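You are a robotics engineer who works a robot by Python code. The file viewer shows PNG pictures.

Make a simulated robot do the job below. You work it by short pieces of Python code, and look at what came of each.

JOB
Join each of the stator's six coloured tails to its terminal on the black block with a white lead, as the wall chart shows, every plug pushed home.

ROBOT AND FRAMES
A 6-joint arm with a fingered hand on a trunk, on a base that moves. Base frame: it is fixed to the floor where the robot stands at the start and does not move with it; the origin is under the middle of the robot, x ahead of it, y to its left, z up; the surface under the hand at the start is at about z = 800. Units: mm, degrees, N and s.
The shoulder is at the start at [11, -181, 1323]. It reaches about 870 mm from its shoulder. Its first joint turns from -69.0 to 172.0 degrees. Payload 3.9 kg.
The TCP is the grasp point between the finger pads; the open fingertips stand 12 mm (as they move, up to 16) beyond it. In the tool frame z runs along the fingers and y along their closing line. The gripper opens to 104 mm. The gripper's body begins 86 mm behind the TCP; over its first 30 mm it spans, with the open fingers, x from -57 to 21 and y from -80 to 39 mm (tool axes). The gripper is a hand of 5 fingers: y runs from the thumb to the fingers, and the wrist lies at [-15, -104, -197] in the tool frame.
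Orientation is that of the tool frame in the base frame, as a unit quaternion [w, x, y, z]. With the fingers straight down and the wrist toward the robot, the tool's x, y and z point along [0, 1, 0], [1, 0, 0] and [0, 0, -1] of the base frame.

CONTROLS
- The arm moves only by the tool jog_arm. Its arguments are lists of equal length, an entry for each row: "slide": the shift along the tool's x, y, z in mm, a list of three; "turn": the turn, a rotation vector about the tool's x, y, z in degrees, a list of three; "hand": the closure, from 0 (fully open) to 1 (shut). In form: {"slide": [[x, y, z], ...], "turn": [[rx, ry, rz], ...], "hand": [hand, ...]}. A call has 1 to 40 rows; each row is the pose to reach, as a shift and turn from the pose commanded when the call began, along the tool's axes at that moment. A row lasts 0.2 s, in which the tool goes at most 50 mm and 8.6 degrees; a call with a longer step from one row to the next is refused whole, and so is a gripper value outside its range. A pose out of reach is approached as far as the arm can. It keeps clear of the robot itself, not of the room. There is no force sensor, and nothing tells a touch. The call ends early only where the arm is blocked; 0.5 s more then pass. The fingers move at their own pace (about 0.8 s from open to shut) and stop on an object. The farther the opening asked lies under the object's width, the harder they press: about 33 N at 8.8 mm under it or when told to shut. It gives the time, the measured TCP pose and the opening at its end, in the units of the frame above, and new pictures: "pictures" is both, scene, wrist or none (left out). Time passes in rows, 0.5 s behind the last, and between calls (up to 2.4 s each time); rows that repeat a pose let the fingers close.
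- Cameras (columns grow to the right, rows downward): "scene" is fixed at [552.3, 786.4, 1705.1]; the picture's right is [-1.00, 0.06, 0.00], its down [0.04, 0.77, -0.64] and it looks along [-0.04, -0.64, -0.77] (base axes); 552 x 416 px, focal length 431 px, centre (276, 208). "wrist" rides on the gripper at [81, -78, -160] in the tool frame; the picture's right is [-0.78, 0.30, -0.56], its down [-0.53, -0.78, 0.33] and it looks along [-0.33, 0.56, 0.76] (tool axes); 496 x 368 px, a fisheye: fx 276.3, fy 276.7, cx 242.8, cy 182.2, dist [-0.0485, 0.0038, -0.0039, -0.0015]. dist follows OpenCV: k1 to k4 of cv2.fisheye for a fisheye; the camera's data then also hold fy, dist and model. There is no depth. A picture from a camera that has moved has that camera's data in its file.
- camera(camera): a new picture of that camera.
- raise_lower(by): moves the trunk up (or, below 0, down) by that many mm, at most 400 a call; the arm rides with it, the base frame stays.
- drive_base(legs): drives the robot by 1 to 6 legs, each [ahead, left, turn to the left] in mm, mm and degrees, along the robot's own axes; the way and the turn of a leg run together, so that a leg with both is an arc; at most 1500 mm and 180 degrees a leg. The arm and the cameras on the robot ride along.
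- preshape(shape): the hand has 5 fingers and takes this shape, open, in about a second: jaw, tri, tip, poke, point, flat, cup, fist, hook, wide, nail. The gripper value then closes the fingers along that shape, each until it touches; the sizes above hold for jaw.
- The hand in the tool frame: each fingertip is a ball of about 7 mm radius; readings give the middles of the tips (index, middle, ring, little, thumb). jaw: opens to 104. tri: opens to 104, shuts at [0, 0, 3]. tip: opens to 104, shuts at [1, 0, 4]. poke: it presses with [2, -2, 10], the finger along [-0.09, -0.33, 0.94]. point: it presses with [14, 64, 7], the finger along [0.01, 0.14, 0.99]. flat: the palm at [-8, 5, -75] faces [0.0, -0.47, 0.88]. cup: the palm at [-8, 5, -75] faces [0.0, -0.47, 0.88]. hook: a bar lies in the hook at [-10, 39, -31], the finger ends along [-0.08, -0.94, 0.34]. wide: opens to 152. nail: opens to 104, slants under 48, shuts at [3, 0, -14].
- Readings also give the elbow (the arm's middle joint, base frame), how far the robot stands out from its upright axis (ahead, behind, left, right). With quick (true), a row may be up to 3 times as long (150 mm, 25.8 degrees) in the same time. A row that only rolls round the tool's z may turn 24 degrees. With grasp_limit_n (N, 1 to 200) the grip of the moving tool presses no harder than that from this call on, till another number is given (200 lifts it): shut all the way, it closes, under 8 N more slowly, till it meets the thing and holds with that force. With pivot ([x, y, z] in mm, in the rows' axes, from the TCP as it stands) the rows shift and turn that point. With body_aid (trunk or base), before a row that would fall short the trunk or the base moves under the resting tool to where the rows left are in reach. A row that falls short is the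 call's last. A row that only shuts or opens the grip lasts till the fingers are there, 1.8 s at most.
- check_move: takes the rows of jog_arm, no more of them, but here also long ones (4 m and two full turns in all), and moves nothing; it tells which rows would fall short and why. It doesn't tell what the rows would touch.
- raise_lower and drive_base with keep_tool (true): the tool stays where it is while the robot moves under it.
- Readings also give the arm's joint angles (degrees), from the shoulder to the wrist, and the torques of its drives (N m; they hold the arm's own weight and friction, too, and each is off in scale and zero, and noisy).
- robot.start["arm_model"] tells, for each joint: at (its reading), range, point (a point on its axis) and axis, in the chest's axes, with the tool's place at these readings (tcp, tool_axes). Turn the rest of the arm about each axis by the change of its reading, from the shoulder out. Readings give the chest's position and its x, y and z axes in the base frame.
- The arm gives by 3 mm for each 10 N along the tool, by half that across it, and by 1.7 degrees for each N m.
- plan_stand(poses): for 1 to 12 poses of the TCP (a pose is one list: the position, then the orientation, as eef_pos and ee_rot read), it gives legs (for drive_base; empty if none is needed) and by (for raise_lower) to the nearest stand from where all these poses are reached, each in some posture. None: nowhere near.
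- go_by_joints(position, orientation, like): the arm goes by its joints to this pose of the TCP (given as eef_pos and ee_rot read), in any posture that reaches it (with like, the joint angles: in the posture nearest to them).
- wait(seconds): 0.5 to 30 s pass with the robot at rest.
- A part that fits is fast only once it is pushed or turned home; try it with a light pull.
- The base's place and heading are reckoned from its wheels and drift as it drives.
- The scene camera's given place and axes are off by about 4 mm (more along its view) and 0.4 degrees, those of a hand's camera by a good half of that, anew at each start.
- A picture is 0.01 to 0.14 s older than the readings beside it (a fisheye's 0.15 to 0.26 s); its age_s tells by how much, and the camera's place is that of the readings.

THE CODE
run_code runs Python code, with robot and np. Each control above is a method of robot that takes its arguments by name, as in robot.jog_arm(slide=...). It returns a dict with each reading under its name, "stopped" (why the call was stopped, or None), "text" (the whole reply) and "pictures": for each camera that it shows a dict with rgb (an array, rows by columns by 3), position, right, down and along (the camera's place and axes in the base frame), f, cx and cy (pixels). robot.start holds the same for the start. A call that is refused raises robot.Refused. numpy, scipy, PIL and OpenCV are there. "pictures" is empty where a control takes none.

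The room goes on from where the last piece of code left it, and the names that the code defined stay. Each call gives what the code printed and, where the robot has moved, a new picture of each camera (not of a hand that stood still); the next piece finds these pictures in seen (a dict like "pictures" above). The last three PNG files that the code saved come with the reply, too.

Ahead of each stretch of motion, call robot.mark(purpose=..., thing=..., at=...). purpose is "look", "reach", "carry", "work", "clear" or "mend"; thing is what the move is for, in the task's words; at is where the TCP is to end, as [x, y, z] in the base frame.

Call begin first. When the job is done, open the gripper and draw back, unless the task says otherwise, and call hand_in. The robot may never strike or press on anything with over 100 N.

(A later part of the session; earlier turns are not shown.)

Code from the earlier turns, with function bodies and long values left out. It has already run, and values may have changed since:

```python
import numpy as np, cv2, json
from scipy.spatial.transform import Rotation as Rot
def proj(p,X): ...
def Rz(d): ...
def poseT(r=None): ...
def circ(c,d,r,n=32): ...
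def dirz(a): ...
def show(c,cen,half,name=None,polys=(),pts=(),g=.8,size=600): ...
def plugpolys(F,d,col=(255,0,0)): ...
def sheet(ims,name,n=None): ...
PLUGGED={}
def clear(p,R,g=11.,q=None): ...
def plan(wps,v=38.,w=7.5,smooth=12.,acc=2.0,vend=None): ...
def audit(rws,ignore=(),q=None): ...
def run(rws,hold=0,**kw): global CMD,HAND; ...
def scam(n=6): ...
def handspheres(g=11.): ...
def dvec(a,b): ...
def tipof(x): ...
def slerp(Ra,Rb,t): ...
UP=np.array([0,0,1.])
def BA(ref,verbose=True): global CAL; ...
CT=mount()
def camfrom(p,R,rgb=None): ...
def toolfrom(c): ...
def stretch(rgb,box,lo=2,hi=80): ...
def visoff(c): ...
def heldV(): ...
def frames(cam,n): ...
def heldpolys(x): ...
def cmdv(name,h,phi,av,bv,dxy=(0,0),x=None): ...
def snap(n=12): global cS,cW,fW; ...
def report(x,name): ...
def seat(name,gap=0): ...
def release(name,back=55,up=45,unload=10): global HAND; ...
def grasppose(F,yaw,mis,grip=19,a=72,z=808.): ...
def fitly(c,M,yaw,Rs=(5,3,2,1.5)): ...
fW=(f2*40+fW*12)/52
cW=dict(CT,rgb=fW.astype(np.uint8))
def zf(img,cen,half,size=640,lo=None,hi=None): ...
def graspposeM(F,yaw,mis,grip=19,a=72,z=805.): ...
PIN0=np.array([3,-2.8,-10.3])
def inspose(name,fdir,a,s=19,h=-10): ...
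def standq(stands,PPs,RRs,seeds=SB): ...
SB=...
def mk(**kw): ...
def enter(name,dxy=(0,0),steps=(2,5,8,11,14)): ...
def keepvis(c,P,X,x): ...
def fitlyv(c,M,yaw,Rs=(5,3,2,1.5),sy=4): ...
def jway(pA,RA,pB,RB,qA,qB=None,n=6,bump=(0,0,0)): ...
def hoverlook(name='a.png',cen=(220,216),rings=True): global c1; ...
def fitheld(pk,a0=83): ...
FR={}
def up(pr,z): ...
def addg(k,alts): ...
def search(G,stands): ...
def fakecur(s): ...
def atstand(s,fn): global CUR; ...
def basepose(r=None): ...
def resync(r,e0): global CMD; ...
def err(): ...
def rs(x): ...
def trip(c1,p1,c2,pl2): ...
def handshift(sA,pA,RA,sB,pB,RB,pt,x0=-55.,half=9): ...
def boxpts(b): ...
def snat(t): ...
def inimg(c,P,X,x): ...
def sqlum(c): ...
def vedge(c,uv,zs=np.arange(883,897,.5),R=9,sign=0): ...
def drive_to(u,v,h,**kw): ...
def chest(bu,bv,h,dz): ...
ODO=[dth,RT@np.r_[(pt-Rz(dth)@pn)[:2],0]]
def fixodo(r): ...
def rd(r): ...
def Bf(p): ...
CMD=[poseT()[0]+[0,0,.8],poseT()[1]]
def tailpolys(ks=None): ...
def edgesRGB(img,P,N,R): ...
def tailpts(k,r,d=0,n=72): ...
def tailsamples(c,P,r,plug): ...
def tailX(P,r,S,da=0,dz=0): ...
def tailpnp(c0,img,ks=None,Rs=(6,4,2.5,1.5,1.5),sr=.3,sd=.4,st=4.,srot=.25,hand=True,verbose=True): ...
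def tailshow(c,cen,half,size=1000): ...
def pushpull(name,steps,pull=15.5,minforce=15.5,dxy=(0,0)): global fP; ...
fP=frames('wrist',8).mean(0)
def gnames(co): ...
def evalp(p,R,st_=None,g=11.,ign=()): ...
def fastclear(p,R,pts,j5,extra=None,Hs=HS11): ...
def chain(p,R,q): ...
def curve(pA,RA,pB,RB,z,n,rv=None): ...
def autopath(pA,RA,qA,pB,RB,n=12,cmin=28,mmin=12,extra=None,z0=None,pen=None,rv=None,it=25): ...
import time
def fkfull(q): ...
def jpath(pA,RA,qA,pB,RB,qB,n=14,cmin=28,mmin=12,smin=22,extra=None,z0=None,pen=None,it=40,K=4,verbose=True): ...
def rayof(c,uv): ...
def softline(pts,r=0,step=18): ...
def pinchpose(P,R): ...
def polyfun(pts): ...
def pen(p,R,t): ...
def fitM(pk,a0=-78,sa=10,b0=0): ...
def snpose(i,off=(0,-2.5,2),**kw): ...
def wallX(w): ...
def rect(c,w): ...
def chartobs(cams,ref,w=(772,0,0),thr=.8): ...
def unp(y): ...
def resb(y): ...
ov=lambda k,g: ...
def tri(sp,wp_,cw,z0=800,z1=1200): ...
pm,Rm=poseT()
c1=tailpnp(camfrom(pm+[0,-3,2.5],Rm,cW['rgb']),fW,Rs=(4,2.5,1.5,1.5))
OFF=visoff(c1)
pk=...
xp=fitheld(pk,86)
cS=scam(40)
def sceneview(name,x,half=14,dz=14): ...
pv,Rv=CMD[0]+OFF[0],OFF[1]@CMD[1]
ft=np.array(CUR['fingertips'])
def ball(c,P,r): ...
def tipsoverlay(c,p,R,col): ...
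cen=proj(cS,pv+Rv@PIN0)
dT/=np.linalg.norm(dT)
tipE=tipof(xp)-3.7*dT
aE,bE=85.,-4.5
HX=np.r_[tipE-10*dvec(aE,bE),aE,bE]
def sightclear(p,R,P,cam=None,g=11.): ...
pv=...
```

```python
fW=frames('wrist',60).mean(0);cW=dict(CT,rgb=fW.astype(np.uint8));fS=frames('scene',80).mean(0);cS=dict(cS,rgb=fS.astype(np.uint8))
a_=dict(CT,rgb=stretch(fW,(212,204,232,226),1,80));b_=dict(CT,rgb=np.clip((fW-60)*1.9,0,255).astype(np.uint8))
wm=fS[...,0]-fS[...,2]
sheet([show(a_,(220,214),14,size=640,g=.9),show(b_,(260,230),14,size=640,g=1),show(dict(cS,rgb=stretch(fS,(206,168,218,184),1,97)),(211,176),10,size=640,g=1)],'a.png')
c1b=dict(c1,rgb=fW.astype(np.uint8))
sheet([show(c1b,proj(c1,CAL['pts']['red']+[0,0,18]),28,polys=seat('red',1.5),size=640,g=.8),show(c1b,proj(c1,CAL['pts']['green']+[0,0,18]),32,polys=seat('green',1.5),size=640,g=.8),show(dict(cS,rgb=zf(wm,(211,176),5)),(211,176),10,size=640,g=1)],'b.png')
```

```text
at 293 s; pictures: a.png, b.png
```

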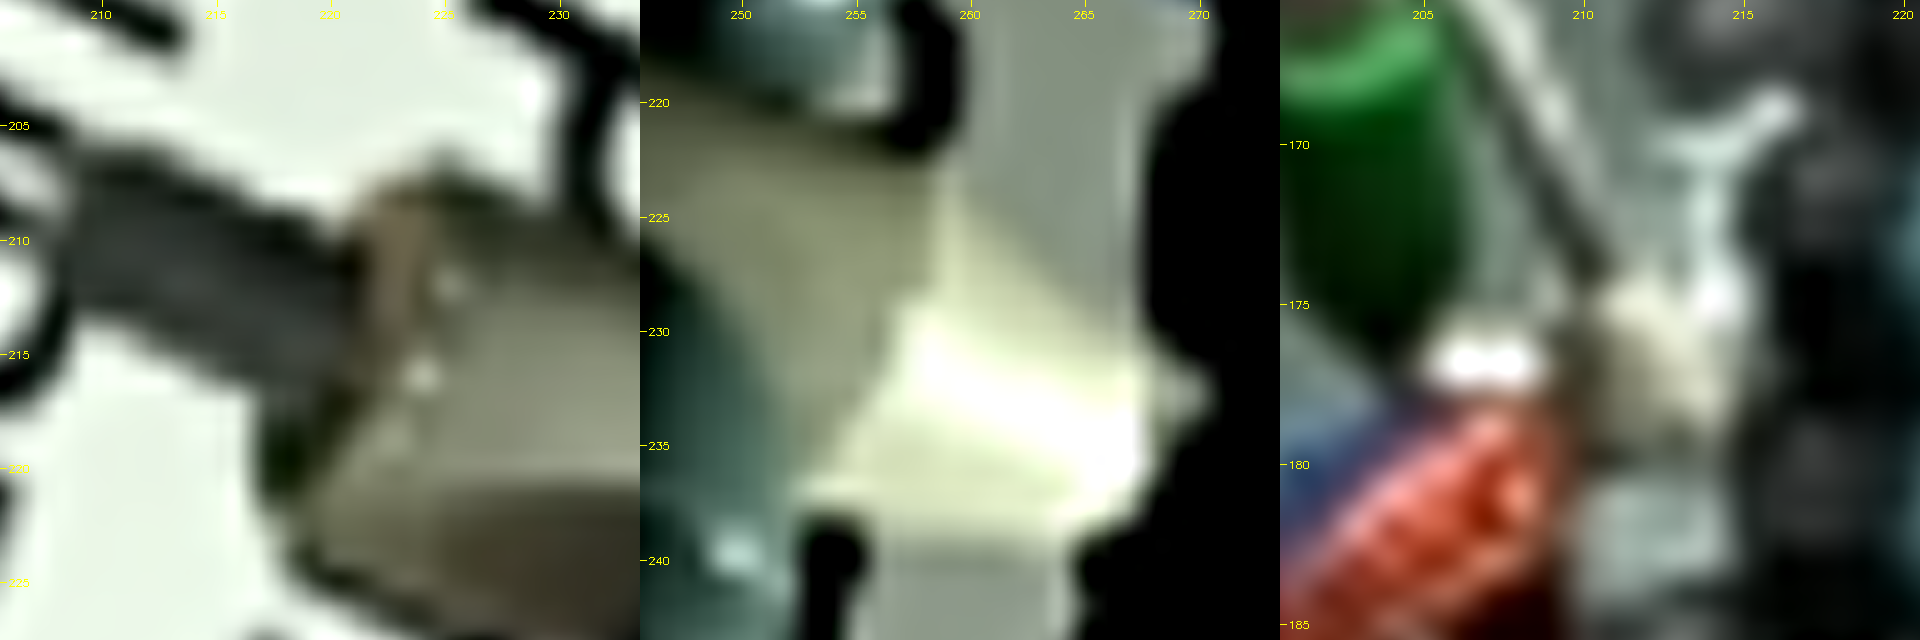

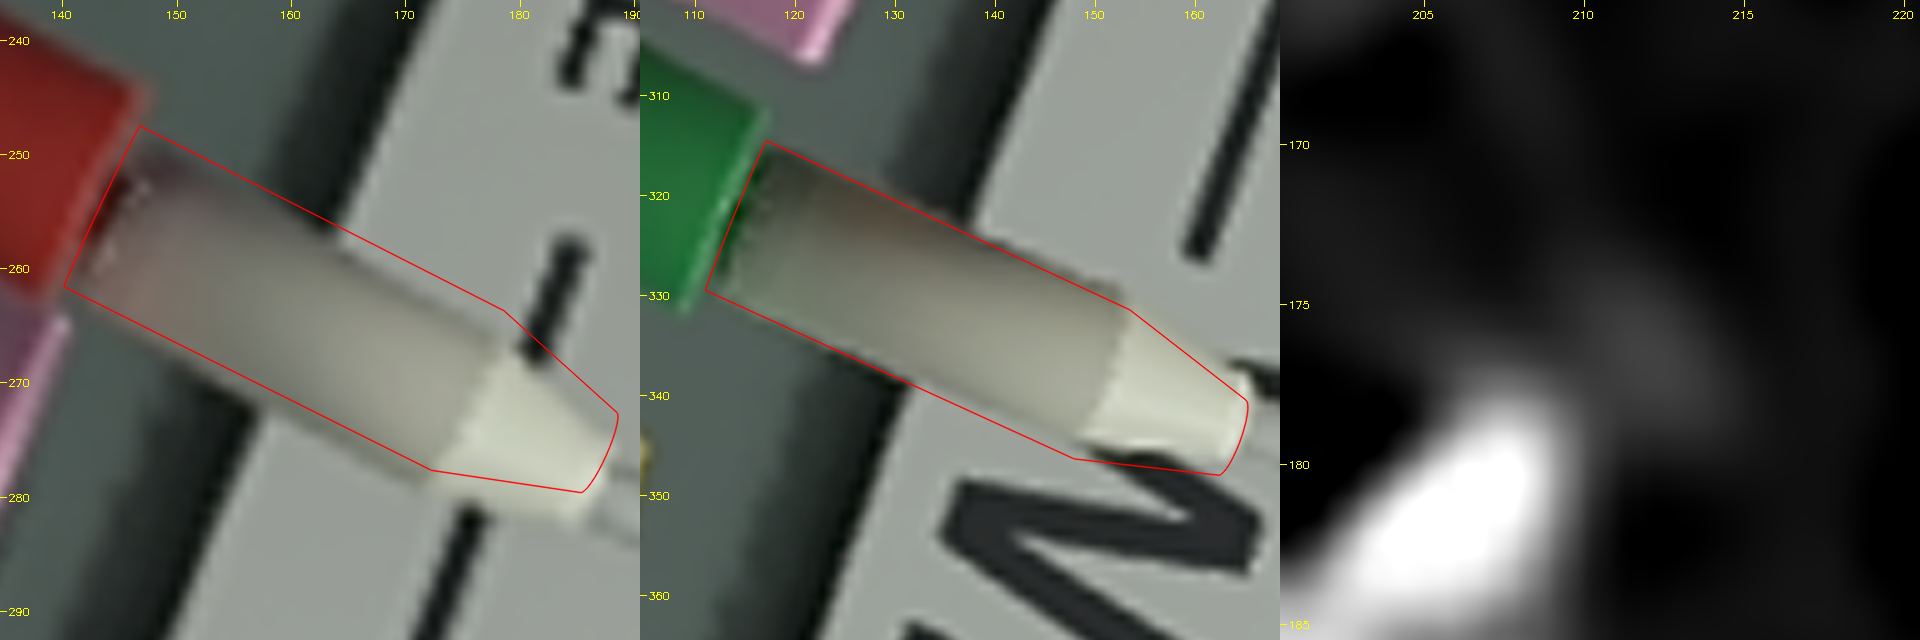

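```python
tipE=tipof(xp)-3.2*dT;aE,bE=85.,-4.
HX=np.r_[tipE-10*dvec(aE,bE),aE,bE]
PHI=106
p,R=cmdv('purple',3.5,PHI,83,-3.5)
print(evalp(p+OFF[0]-[0,0,16],R,ign=('t_purple',)))
rw=plan([(p,R,1.)],v=9,w=2.5);audit(rw,ignore=('t_purple',))
pmA,RmA=poseT();cmdA=CMD[0].copy()
robot.mark(purpose='carry',thing="W2 lead's plug to the purple tail",at=Bf(p))
r=run(rw,grasp_limit_n=18);rB=CUR
frames('wrist',3);snap(24);cS=scam(30);pm,Rm=poseT()
c1=tailpnp(camfrom(CMD[0]+OFF[0]+(pm-CMD[0])-(pmA-cmdA),OFF[1]@CMD[1],cW['rgb']),fW,Rs=(2.5,2,1.5,1.5),sr=.1,st=2.);OFF=visoff(c1);print(OFF[0])
report(HX,'purple')
sheet([show(c1,(222,218),40,size=640,g=.7),show(c1,(222,218),40,polys=heldV()+[(circ(CAL['pts']['purple']+tailpnp.d['purple'],UP,7.9),(0,255,0))],size=640,g=.7),tailshow(c1,(180,260),110,size=640)],'a.png')
sheet(sceneview('purple',HX,14,20),'b.png')
```

```text
([23, 20], [15, 49, 87, 95, -24, -128], {'t_pink': (10, 23), 't_blue': (11, 22)})
5 rows; joint margins [84.95 23.12 51.47 72.46 88.42 47.68] end q [  19.49   48.88   87.18   91.54  -25.07 -124.32] | near: {'t_blue': (19.3, 'row4', 's22'), 't_pink': (19.6, 'row4', 's23')}
t 294.8 T [ 629.24  265.36 1016.6 ] gap 4.7 q [  19.2   48.9   88.6   88.6  -25.  -121.2] stop None
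   meas-cmd [-0.29 -0.37  2.69] rot [-0.08  0.2  -0.  ] tips [3.6, 7.8, -14.2] [4.1, -12.0, -15.8] tau [11.84 13.52  6.52 -0.35  0.71  0.03]
tails [ 1.46 -0.02 -0.2   0.06  0.05 -0.16] r 8.0 {'purple': (array([-0.07,  0.08,  0.  ]), 13), 'red': (array([-0.02,  0.03, -0.  ]), 14), 'green': (array([0.02, 0.18, 0.  ]), 27), 'yellow': (array([-0.  ,  0.05, -0.  ]), 4), 'pink': (array([-0.08, -0.13,  0.  ]), 24), 'blue': (array([ 0.09, -0.22,  0.  ]), 25)} rms 0.16 sd [0.53 0.31 0.55]
[-0.97 -1.93  5.99]
tip - socket [-0.33 -0.43  5.21] lean [-1.83 -0.97]
at 295 s; pictures: scene, wrist, a.png, b.png
```

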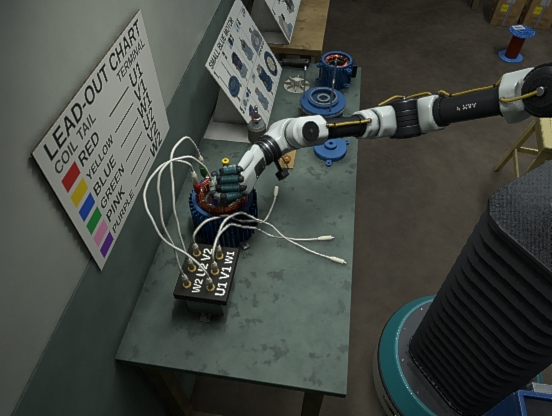

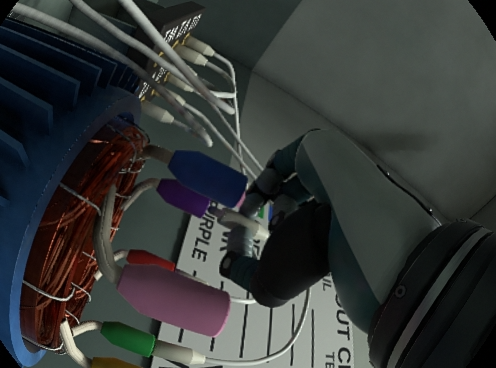

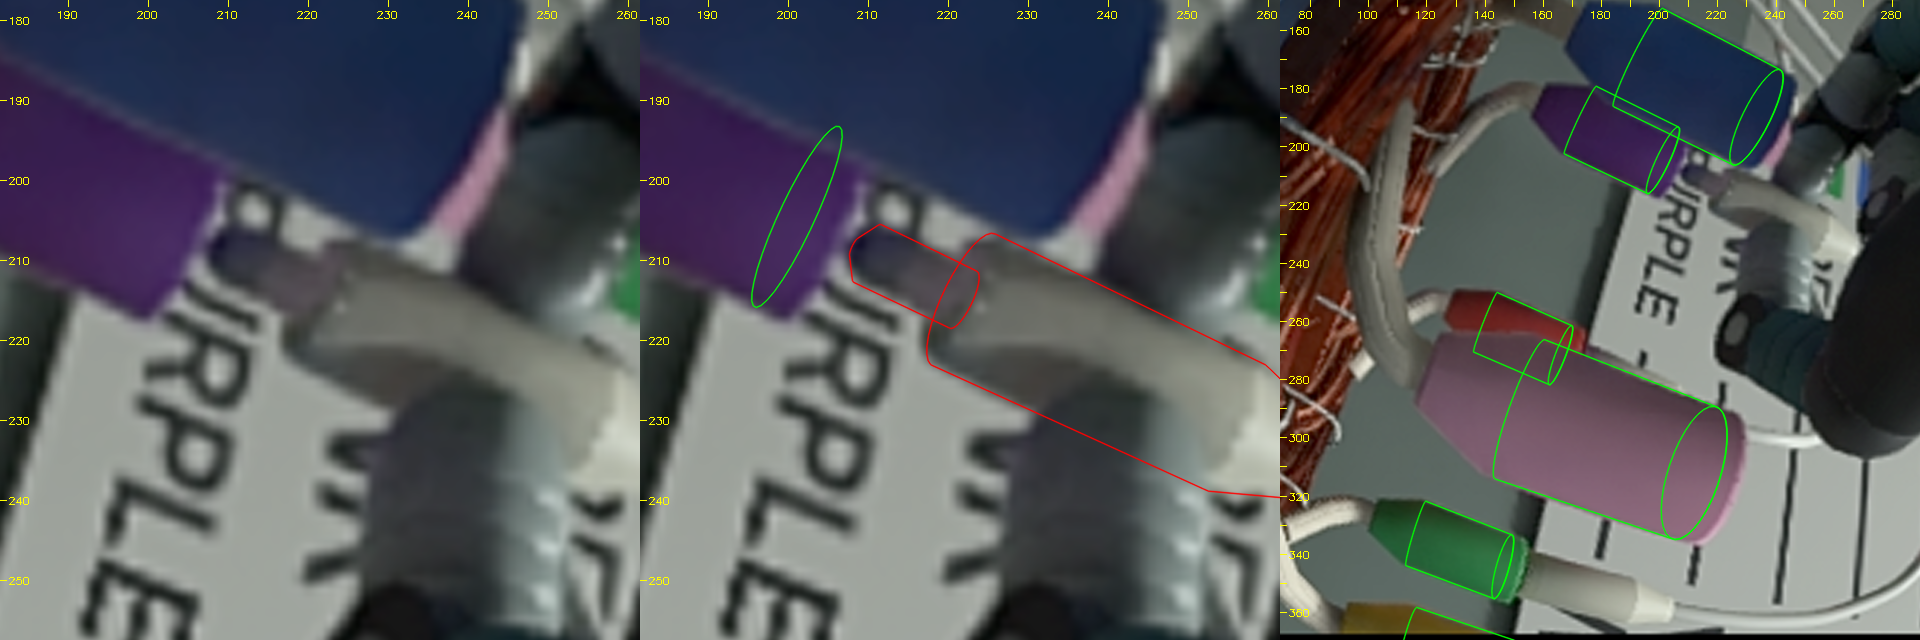

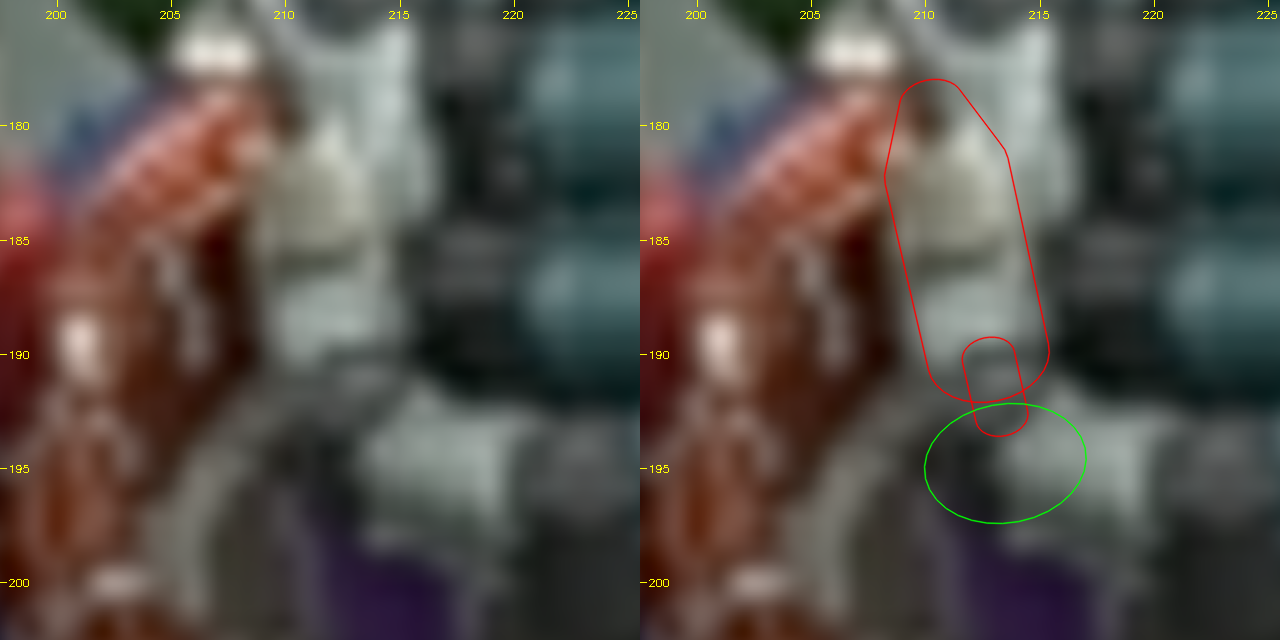

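```python
c1=tailpnp(camfrom(CMD[0]+OFF[0]-[0,0,2.3],OFF[1]@CMD[1],cW['rgb']),fW,Rs=(2,1.5,1.5),sr=.1,st=2.);OFF=visoff(c1);print(OFF[0])
report(HX,'purple')
sheet([show(c1,(212,210),26,size=900,g=.7,polys=heldV()+[(circ(CAL['pts']['purple']+tailpnp.d['purple'],UP,7.9),(0,255,0)),(np.array([CAL['pts']['purple']+[0,0,z] for z in (-10,15)]),(0,255,255))]),tailshow(c1,(180,260),110,size=900)],'a.png')
```

```text
tails [ 0.15 -0.07 -0.11 -0.    0.45 -0.04] r 8.0 {'purple': (array([ 0.  ,  0.11, -0.09]), 20), 'red': (array([-0.02, -0.04,  0.06]), 16), 'green': (array([-0.1 ,  0.03,  0.15]), 39), 'yellow': (array([-0.  ,  0.03, -0.  ]), 2), 'pink': (array([ 0.1 , -0.01, -0.19]), 27), 'blue': (array([ 0.01, -0.12,  0.07]), 26)} rms 0.2 sd [0.54 0.3  0.25]
[-0.69 -2.02  3.3 ]
tip - socket [-0.27 -0.52  2.62] lean [-2.28 -0.96]
at 295 s; pictures: a.png
```

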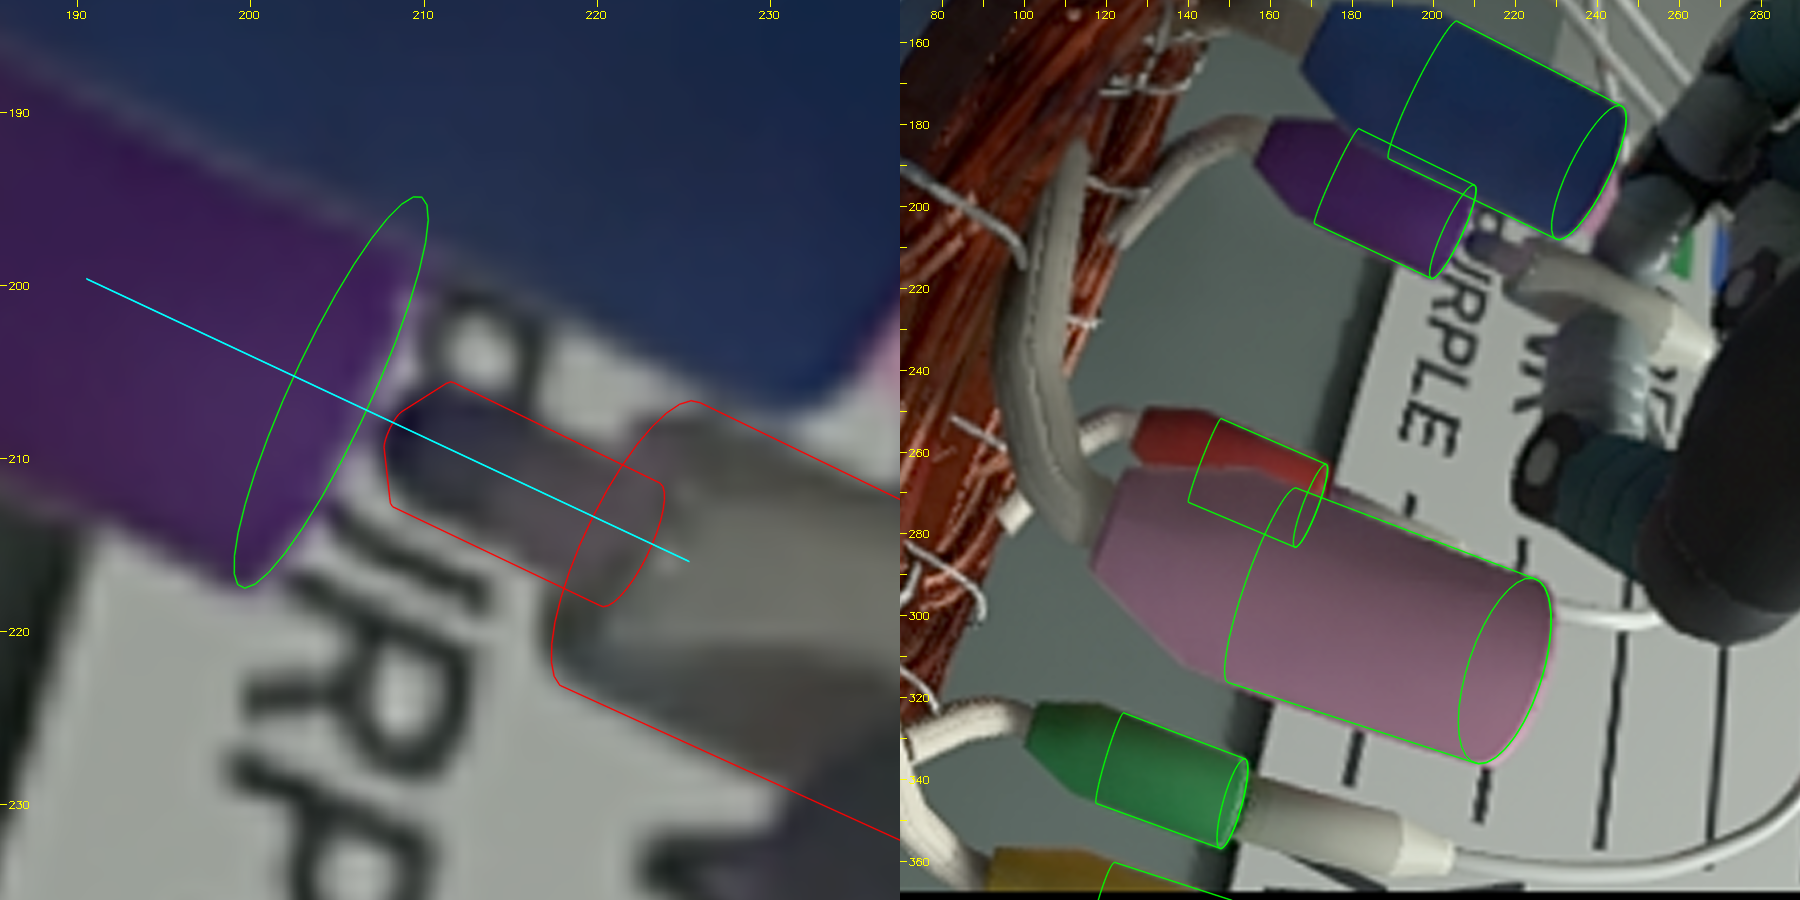

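```python
tv,f=enter('purple',(0.2,0.6),(1.5,4.5,8,11,13))
snap(16)
sheet([show(cW,(228,220),40,size=900,g=.7),show(cS,proj(cS,CAL['pts']['purple']+[0,0,20]),16,polys=seat('purple',6),size=900,g=.7)],'a.png')
```

```text
t 296.1 T [ 628.6   267.07 1008.8 ] gap 5.5 q [  19.4   48.1   87.1   91.3  -24.9 -125.1] stop None
   meas-cmd [-1.13  0.74  7.89] rot [ 0.04 -0.27 -0.02] tips [3.6, 7.8, -14.2] [2.2, -11.0, -15.9] tau [ 7.35 11.57  2.86 -0.2  -0.46  0.14]
travel 7.800000000000068 force (7.8, array([-2.33, -0.43,  8.38]))
at 296 s; pictures: scene, wrist, a.png
```

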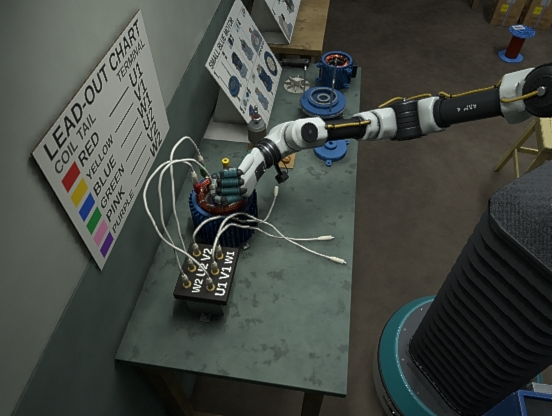

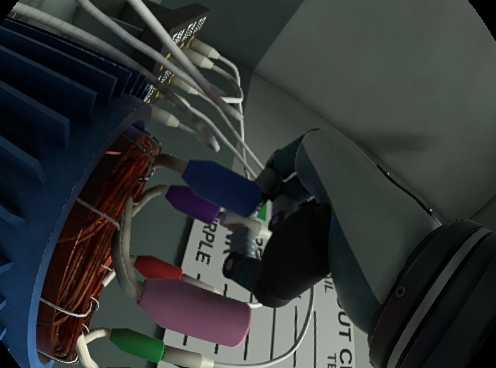

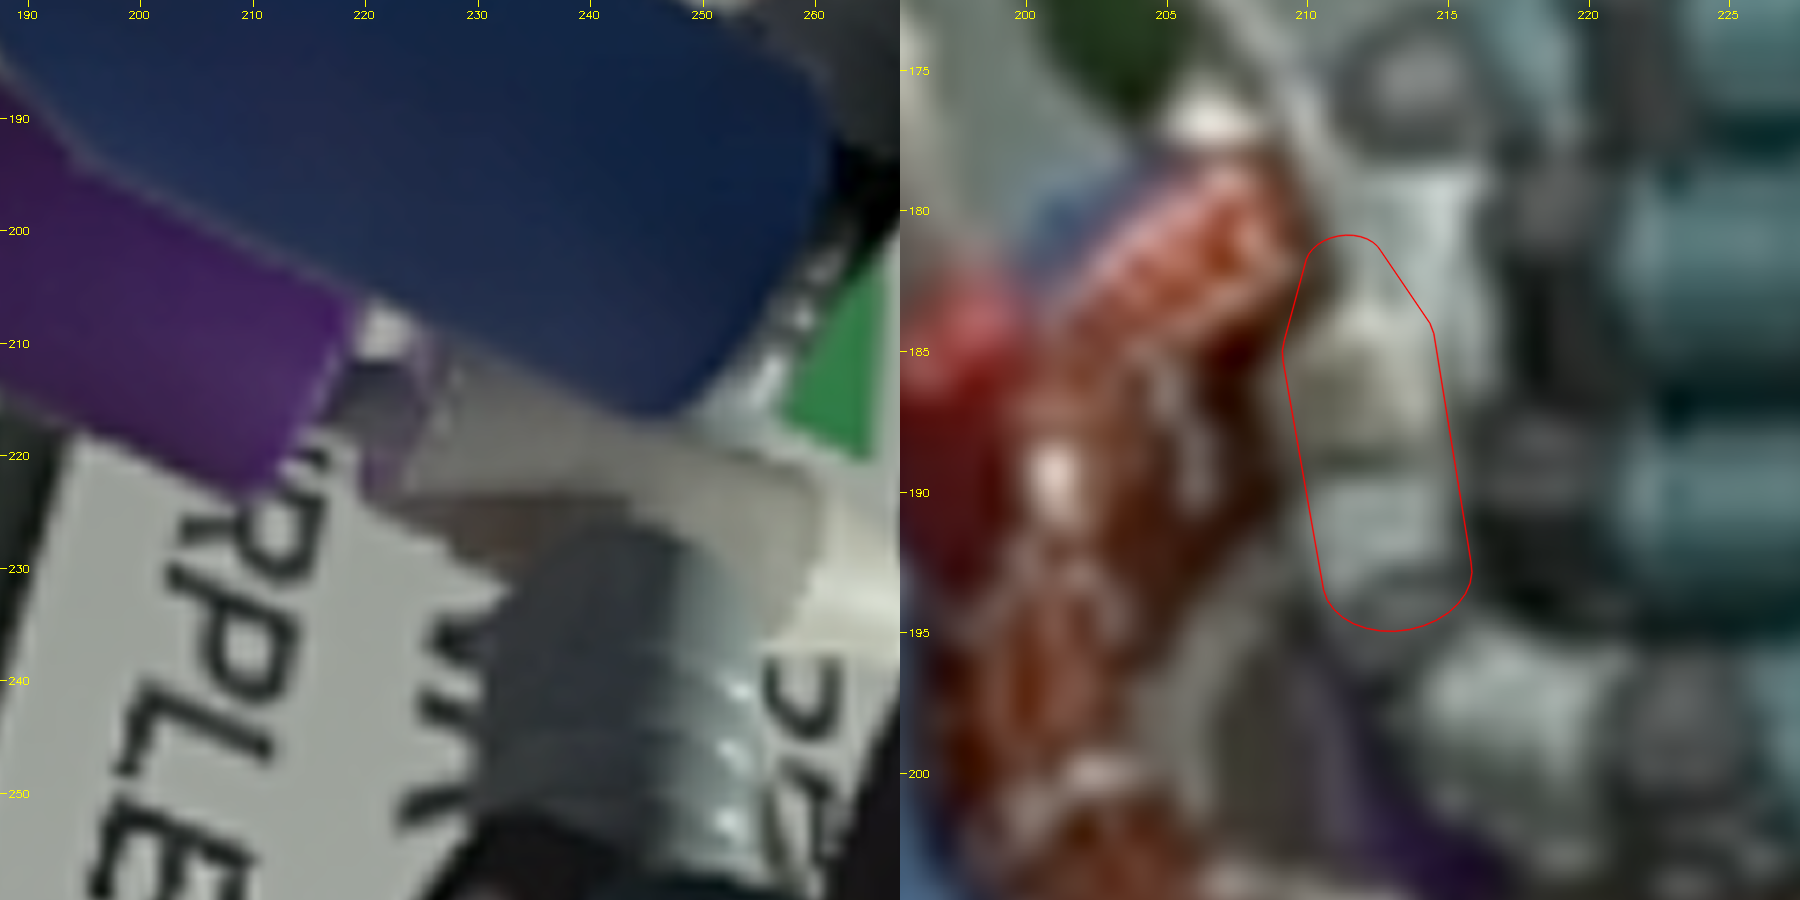

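```python
pushpull('purple',(2,5,8,11,14,16),pull=17.5,minforce=17.5,dxy=(0.3,-1.0))
snap(16)
sheet([show(dict(CT,rgb=fP.astype(np.uint8)),(238,224),36,size=900,g=.7),show(cW,(238,224),36,size=900,g=.7)],'a.png')
```

```text
t 297.7 T [629.42 264.99 998.9 ] gap 5.5 q [  19.6   47.7   85.1   95.4  -24.9 -129.9] stop None
   meas-cmd [-0.62 -0.34 13.99] rot [ 0.29 -0.63 -0.04] tips [3.9, 9.1, -14.6] [-1.3, -10.6, -17.6] tau [ 1.15  8.29 -1.38 -0.38 -1.92  0.35]
travel 9.899999999999977 force (18.2, array([-3.94, -0.87, 19.29]))
t 298.7 T [ 630.28  264.75 1001.8 ] gap 4.9 q [  19.    48.3   86.9   92.   -24.9 -125.5] stop None
   meas-cmd [ 0.25 -0.58 -0.61] rot [-0.23  0.17  0.01] tips [3.9, 9.1, -14.6] [2.1, -11.2, -15.7] tau [15.27 14.6   7.71 -0.41  1.63 -0.12]
rose 2.8999999999999773 force (-4.8, array([-3.04, -1.42, -4.02]))
at 299 s; pictures: scene, wrist, a.png
```

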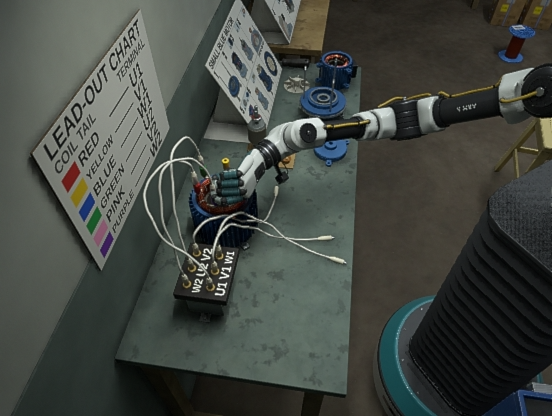

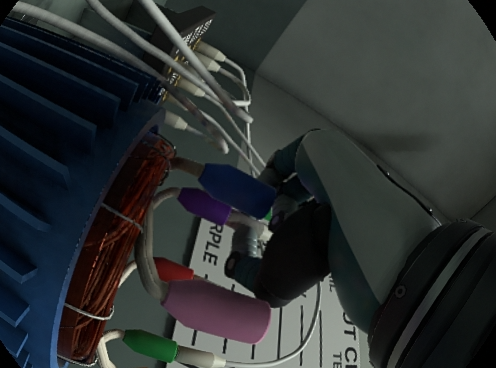

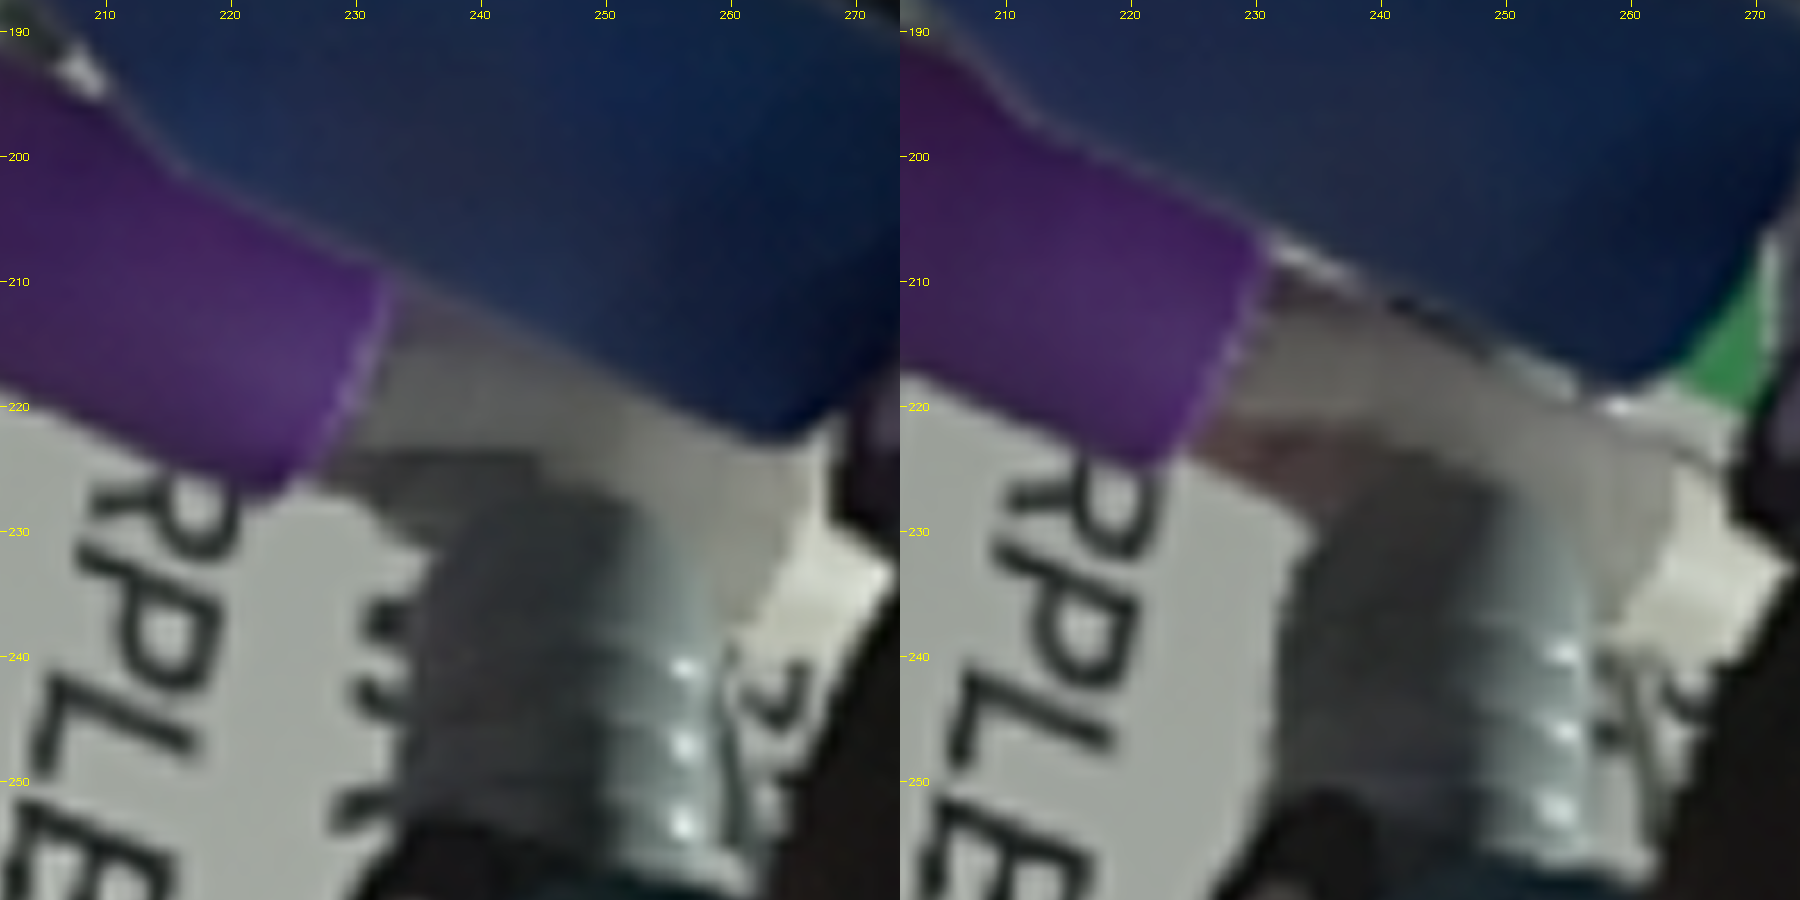

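```python
PLUGGED['purple']=1
rw0=release('purple',unload=-2.8,back=45,up=38)
r=run(rw0,grasp_limit_n=15)
snap(20);cS=scam(16);pm,Rm=poseT()
c1=tailpnp(camfrom(pm+[-.5,-2,1.5],Rm,cW['rgb']),fW,Rs=(4,2.5,1.5,1.5));print(visoff(c1)[0])
sheet([show(c1,proj(c1,CAL['pts'][k]+[0,0,18]),32,polys=seat(k,1.5),size=640,g=.8) for k in ('purple','red','green')],'a.png')
sheet([show(cW,(248,184),184,size=900,g=.7),show(cS,(245,205),110,size=900,g=.7)],'b.png')
```

```text
9 rows; joint margins [72.47 13.66 42.73 69.   89.95 43.17] end q [   6.47   58.34  101.27   80.3   -14.2  -103.31] | near: {'t_pink': (8.4, 'row2', 's23'), 't_blue': (8.7, 'row1', 's22')}
t 301.4 T [ 588.34  252.04 1039.7 ] gap 23.7 q [   6.4   58.2  102.1   77.3  -14.5 -100.4] stop None
   meas-cmd [ 1.5  -0.66  2.09] rot [-0.04  0.05 -0.01] tips [1.4, 19.1, -13.8] [1.3, -20.0, -14.3] tau [10.49 14.58  4.61 -0.58  0.91 -0.02]
tails [-1.15  0.27 -0.82  0.04 -0.19 -0.06] r 8.01 {'purple': (array([-0.05,  0.11, -0.1 ]), 20), 'red': (array([ 0.03, -0.07, -0.  ]), 21), 'green': (array([ 0.02,  0.13, -0.02]), 39), 'yellow': (array([0.03, 0.03, 0.01]), 35), 'pink': (array([-0.16,  0.  , -0.  ]), 37), 'blue': (array([ 0.14, -0.2 ,  0.11]), 29)} rms 0.26 sd [0.74 0.41 0.24]
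[-0.21 -2.44  2.89]
at 301 s; pictures: scene, wrist, a.png, b.png
```

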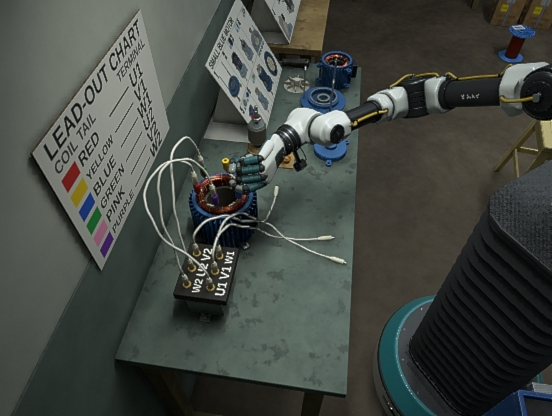

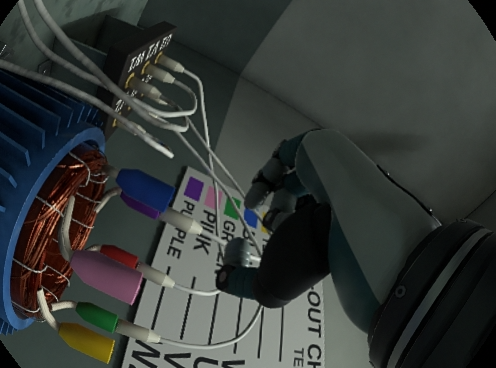

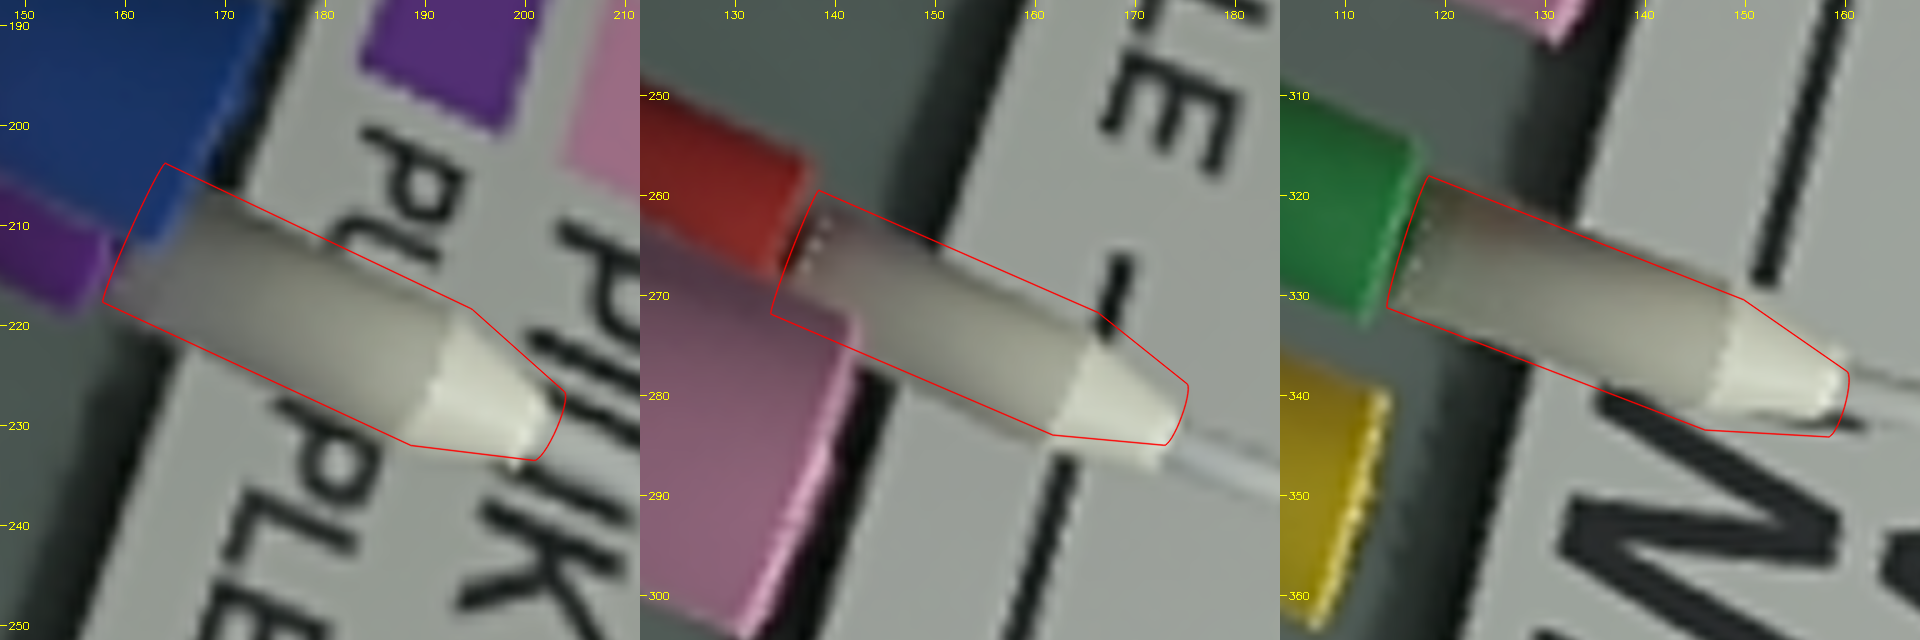

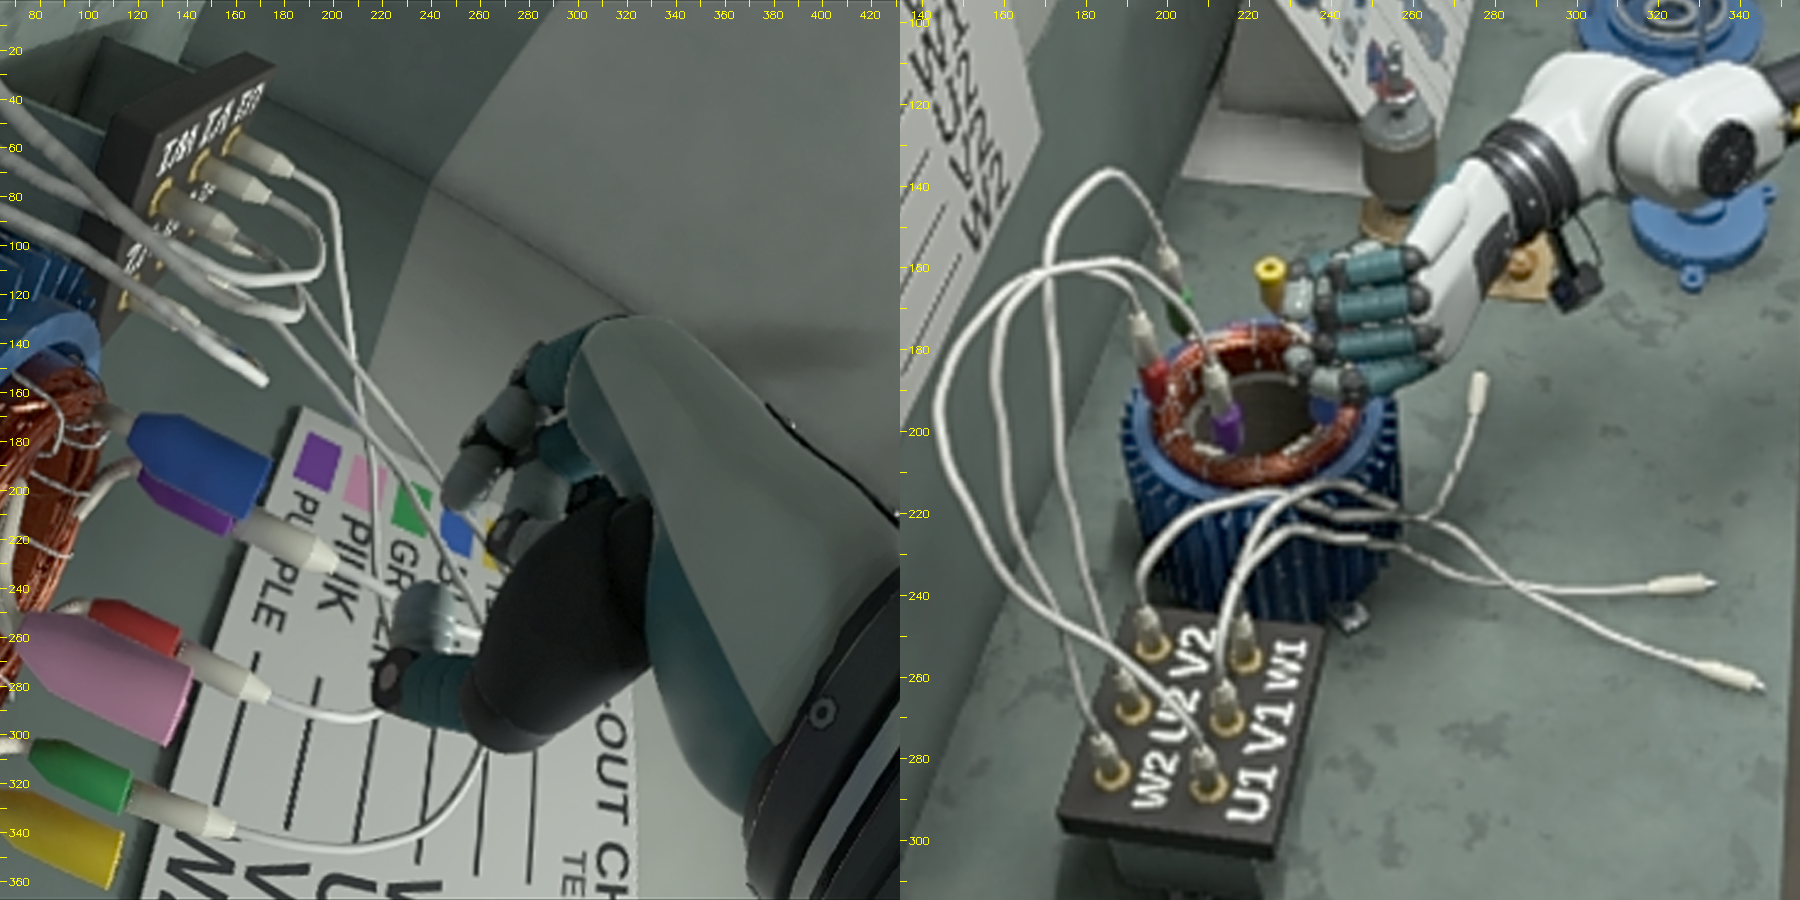

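```python
for k in ('R1','R4','R5'):
    F_,y_=FR[k];FR[k]=fitly(cS,(F_-17*dirz(y_))[:2],y_,Rs=(3,2.5,2,1.5))
def pp(P,R): return (np.array(P,float)-R@PIN0,R)
G2={}
G2['XR5']=[[g_,up(g_,70)] for m_ in (0,-15) for g_ in [grasppose(*FR['R5'],m_,18,76,805)]]
G2['XR4']=[[g_,up(g_,70)] for m_ in (0,15) for g_ in [grasppose(*FR['R4'],m_,18,76,805)]]
G2['MR1']=[[g_,up(g_,70)] for m_ in (0,15) for g_ in [graspposeM(*FR['R1'],m_,18,74,805)]]
G2['Xyellow']=[[g_,up(g_,50)] for fd in (5,15,25) for g_ in [inspose('yellow',fd,83,16)]]
G2['Xblue']=[[g_,up(g_,50)] for fd in (-5,10,25) for g_ in [inspose('blue',fd,83,16)]]
G2['Mpink']=[[g_,up(g_,50)] for fd in (35,45,55) for g_ in [inspose('pink',fd,-79,17)]]
Rg=grasppose(*FR['R5'],0,18,76,805)[1];Ry=inspose('yellow',15,83,16)[1]
G2['carryY']=[[pp((450,190,1030),slerp(Rg,Ry,t1)),pp((560,160,1125),slerp(Rg,Ry,t2))] for t1,t2 in ((.3,.6),(.45,.8),(.2,.45))]
def standq2(stands,P_,R_):
    b,Q=standq(stands,P_,R_,SB);return np.minimum(b,np.where(b>-90,1.3*np.abs(Q[...,5]),b)),Q
def search2(G,stands):
    L=[(g,j,p,R) for g in G for j,al in enumerate(G[g]) for p,R in al]
    b,Q=standq2(stands,np.array([l[2] for l in L]),np.array([l[3] for l in L]))
    return np.array([np.max([b[:,[i for i,l in enumerate(L) if l[0]==g and l[1]==j]].min(1) for j in range(len(G[g]))],0) for g in G]).T
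st2=[(-173,248.3,38.6,-95)]+[(u_,v_,h_,dz_) for u_ in (-215,-173,-135) for v_ in (130,170,210,248) for h_ in (20,30,38.6) for dz_ in (-95,-40)]
t0=time.time();GB2=search2(G2,st2);print(time.time()-t0,list(G2))
print(st2[0],GB2[0].astype(int))
for s_ in np.argsort(-GB2.min(1))[:14]: print(st2[s_],GB2[s_].astype(int))
```

```text
lying [502.37  64.77 -91.51] 0.52 [32]
lying [ 321.23  271.13 -193.21] 0.45 [40]
lying [ 354.74  209.24 -163.33] 0.57 [38]
0.3572540283203125 ['XR5', 'XR4', 'MR1', 'Xyellow', 'Xblue', 'Mpink', 'carryY']
(-173, 248.3, 38.6, -95) [20 25 22 -2 26 11  9]
(-173, 130, 38.6, -40) [23 21 30 25 34 25 20]
(-135, 130, 38.6, -40) [24 19 25 23 33 25 21]
(-215, 130, 38.6, -95) [18 24 35 30 37 32 23]
(-173, 248, 30, -40) [19 27 34 27 34 23 18]
(-135, 130, 38.6, -95) [22 18 28 25 33 30 19]
(-215, 130, 38.6, -40) [22 24 32 26 31 18 25]
(-135, 210, 30, -40) [19 18 27 27 34 24 18]
(-173, 210, 30, -40) [17 22 30 32 35 27 24]
(-215, 170, 30, -40) [17 19 27 33 32 21 25]
(-135, 248, 30, -40) [22 22 31 23 31 21 17]
(-215, 130, 30, -40) [18 19 24 35 27 17 24]
(-215, 248, 30, -40) [17 26 35 23 38 19 23]
(-173, 170, 38.6, -40) [26 26 33 18 26 17 17]
(-215, 210, 30, -40) [17 24 31 28 36 21 28]
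at 301 s; pictures: none, as the robot has not moved
```

```python
st2=[(u_,v_,h_,-95) for u_ in (-235,-215,-195,-173,-150) for v_ in (130,150,170,190,210,230,248) for h_ in (24,28,32,35,38.6)]
GB2=search2(G2,st2)
for s_ in np.argsort(-GB2.min(1))[:16]: print(st2[s_],GB2[s_].astype(int))
```

```text
(-195, 130, 38.6, -95) [19 23 34 29 37 35 20]
(-195, 170, 38.6, -95) [23 27 35 22 33 32 19]
(-173, 150, 38.6, -95) [22 24 35 24 35 36 19]
(-215, 190, 38.6, -95) [22 29 35 19 32 28 18]
(-235, 150, 38.6, -95) [18 25 37 28 36 30 21]
(-215, 130, 38.6, -95) [18 24 35 30 37 32 23]
(-215, 150, 38.6, -95) [19 25 37 27 36 31 18]
(-235, 130, 38.6, -95) [18 24 35 32 37 31 25]
(-173, 248, 32, -95) [21 27 35 18 35 31 18]
(-150, 130, 38.6, -95) [21 21 30 26 35 32 17]
(-150, 150, 35, -95) [17 19 29 30 33 31 18]
(-173, 210, 35, -95) [23 27 33 19 33 31 17]
(-235, 170, 38.6, -95) [19 27 37 25 35 28 17]
(-235, 210, 38.6, -95) [21 31 35 18 29 24 17]
(-215, 190, 35, -95) [17 24 37 27 37 34 19]
(-173, 190, 35, -95) [20 24 36 24 36 34 17]
at 301 s; pictures: none, as the robot has not moved
```

```python
print(ODO, search2(G2,[(-195,180,36.5,-95)]).astype(int))
```

```text
[np.float64(-0.5947691004438274), array([-2.59,  3.32,  0.  ])] [[20 25 37 24 35 32 16]]
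at 301 s; pictures: none, as the robot has not moved
```

```python
pm0,Rm0=poseT();pv0,Rv0=toolfrom(c1);cS0=cS
bp=basepose();tgt=np.array([-195,180,36.5])
for t_ in (0,.25,.5,.75,1):
    b_=bp+(tgt-bp)*t_;Q_=Rz(b_[2]-bp[2]);p_=np.r_[b_[:2],0]+Q_@(pm0-np.r_[bp[:2],0]);R_=Q_@Rm0
    print(p_.round(),{k:round(v[0]) for k,v in clear(p_,R_,24).items() if v[0]<35})
robot.mark(purpose='reach',thing="free plug of the V1 lead",at=Bf(grasppose(*FR['R5'],0,18,76,805)[0]))
r=drive_to(*tgt)
snap(16);cS=scam(16);pm,Rm=poseT()
c1=tailpnp(camfrom(pm+(pv0-pm0),Rm@Rm0.T@Rv0,cW['rgb']),fW,Rs=(8,6,4,2.5,1.5,1.5),srot=.6,st=6.)
pv,Rv=toolfrom(c1);print('drift',(pv-pm)-(pv0-pm0),np.degrees(Rot.from_matrix(Rv@Rm.T).as_rotvec())-np.degrees(Rot.from_matrix(Rv0@Rm0.T).as_rotvec()))
sheet([tailshow(c1,(248,184),184,size=900),show(cS,(245,205),110,size=900,g=.7)],'b.png')
```

```text
[ 588.  252. 1040.] {'p_purple': 34}
[ 583.  228. 1040.] {}
[ 577.  204. 1040.] {}
[ 572.  180. 1040.] {}
[ 566.  156. 1040.] {}
t 303.1 T [ 563.11  154.24 1038.8 ] gap 23.7 q [   6.4   58.3  102.    77.5  -14.4 -100.6] stop None
base [-196.62  180.2    36.71] chest [-207.82  157.33 1226.7 ] [0.04 0.01 1.  ] stopped None
tails [ 1.38  0.47  0.87  0.58 -0.16 -0.19] r 7.77 {'purple': (array([ 0.03, -0.05,  0.04]), 37), 'red': (array([-0.02,  0.04, -0.02]), 38), 'green': (array([-0.,  0.,  0.]), 0), 'yellow': (array([ 0.04,  0.05, -0.02]), 35), 'pink': (array([-0.03, -0.12,  0.11]), 37), 'blue': (array([-0.03,  0.08, -0.1 ]), 34)} rms 0.23 sd [1.05 0.92 0.31]
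drift [1.31 0.17 0.92] [ 0.57 -0.16 -0.2 ]
at 303 s; pictures: scene, wrist, b.png
```

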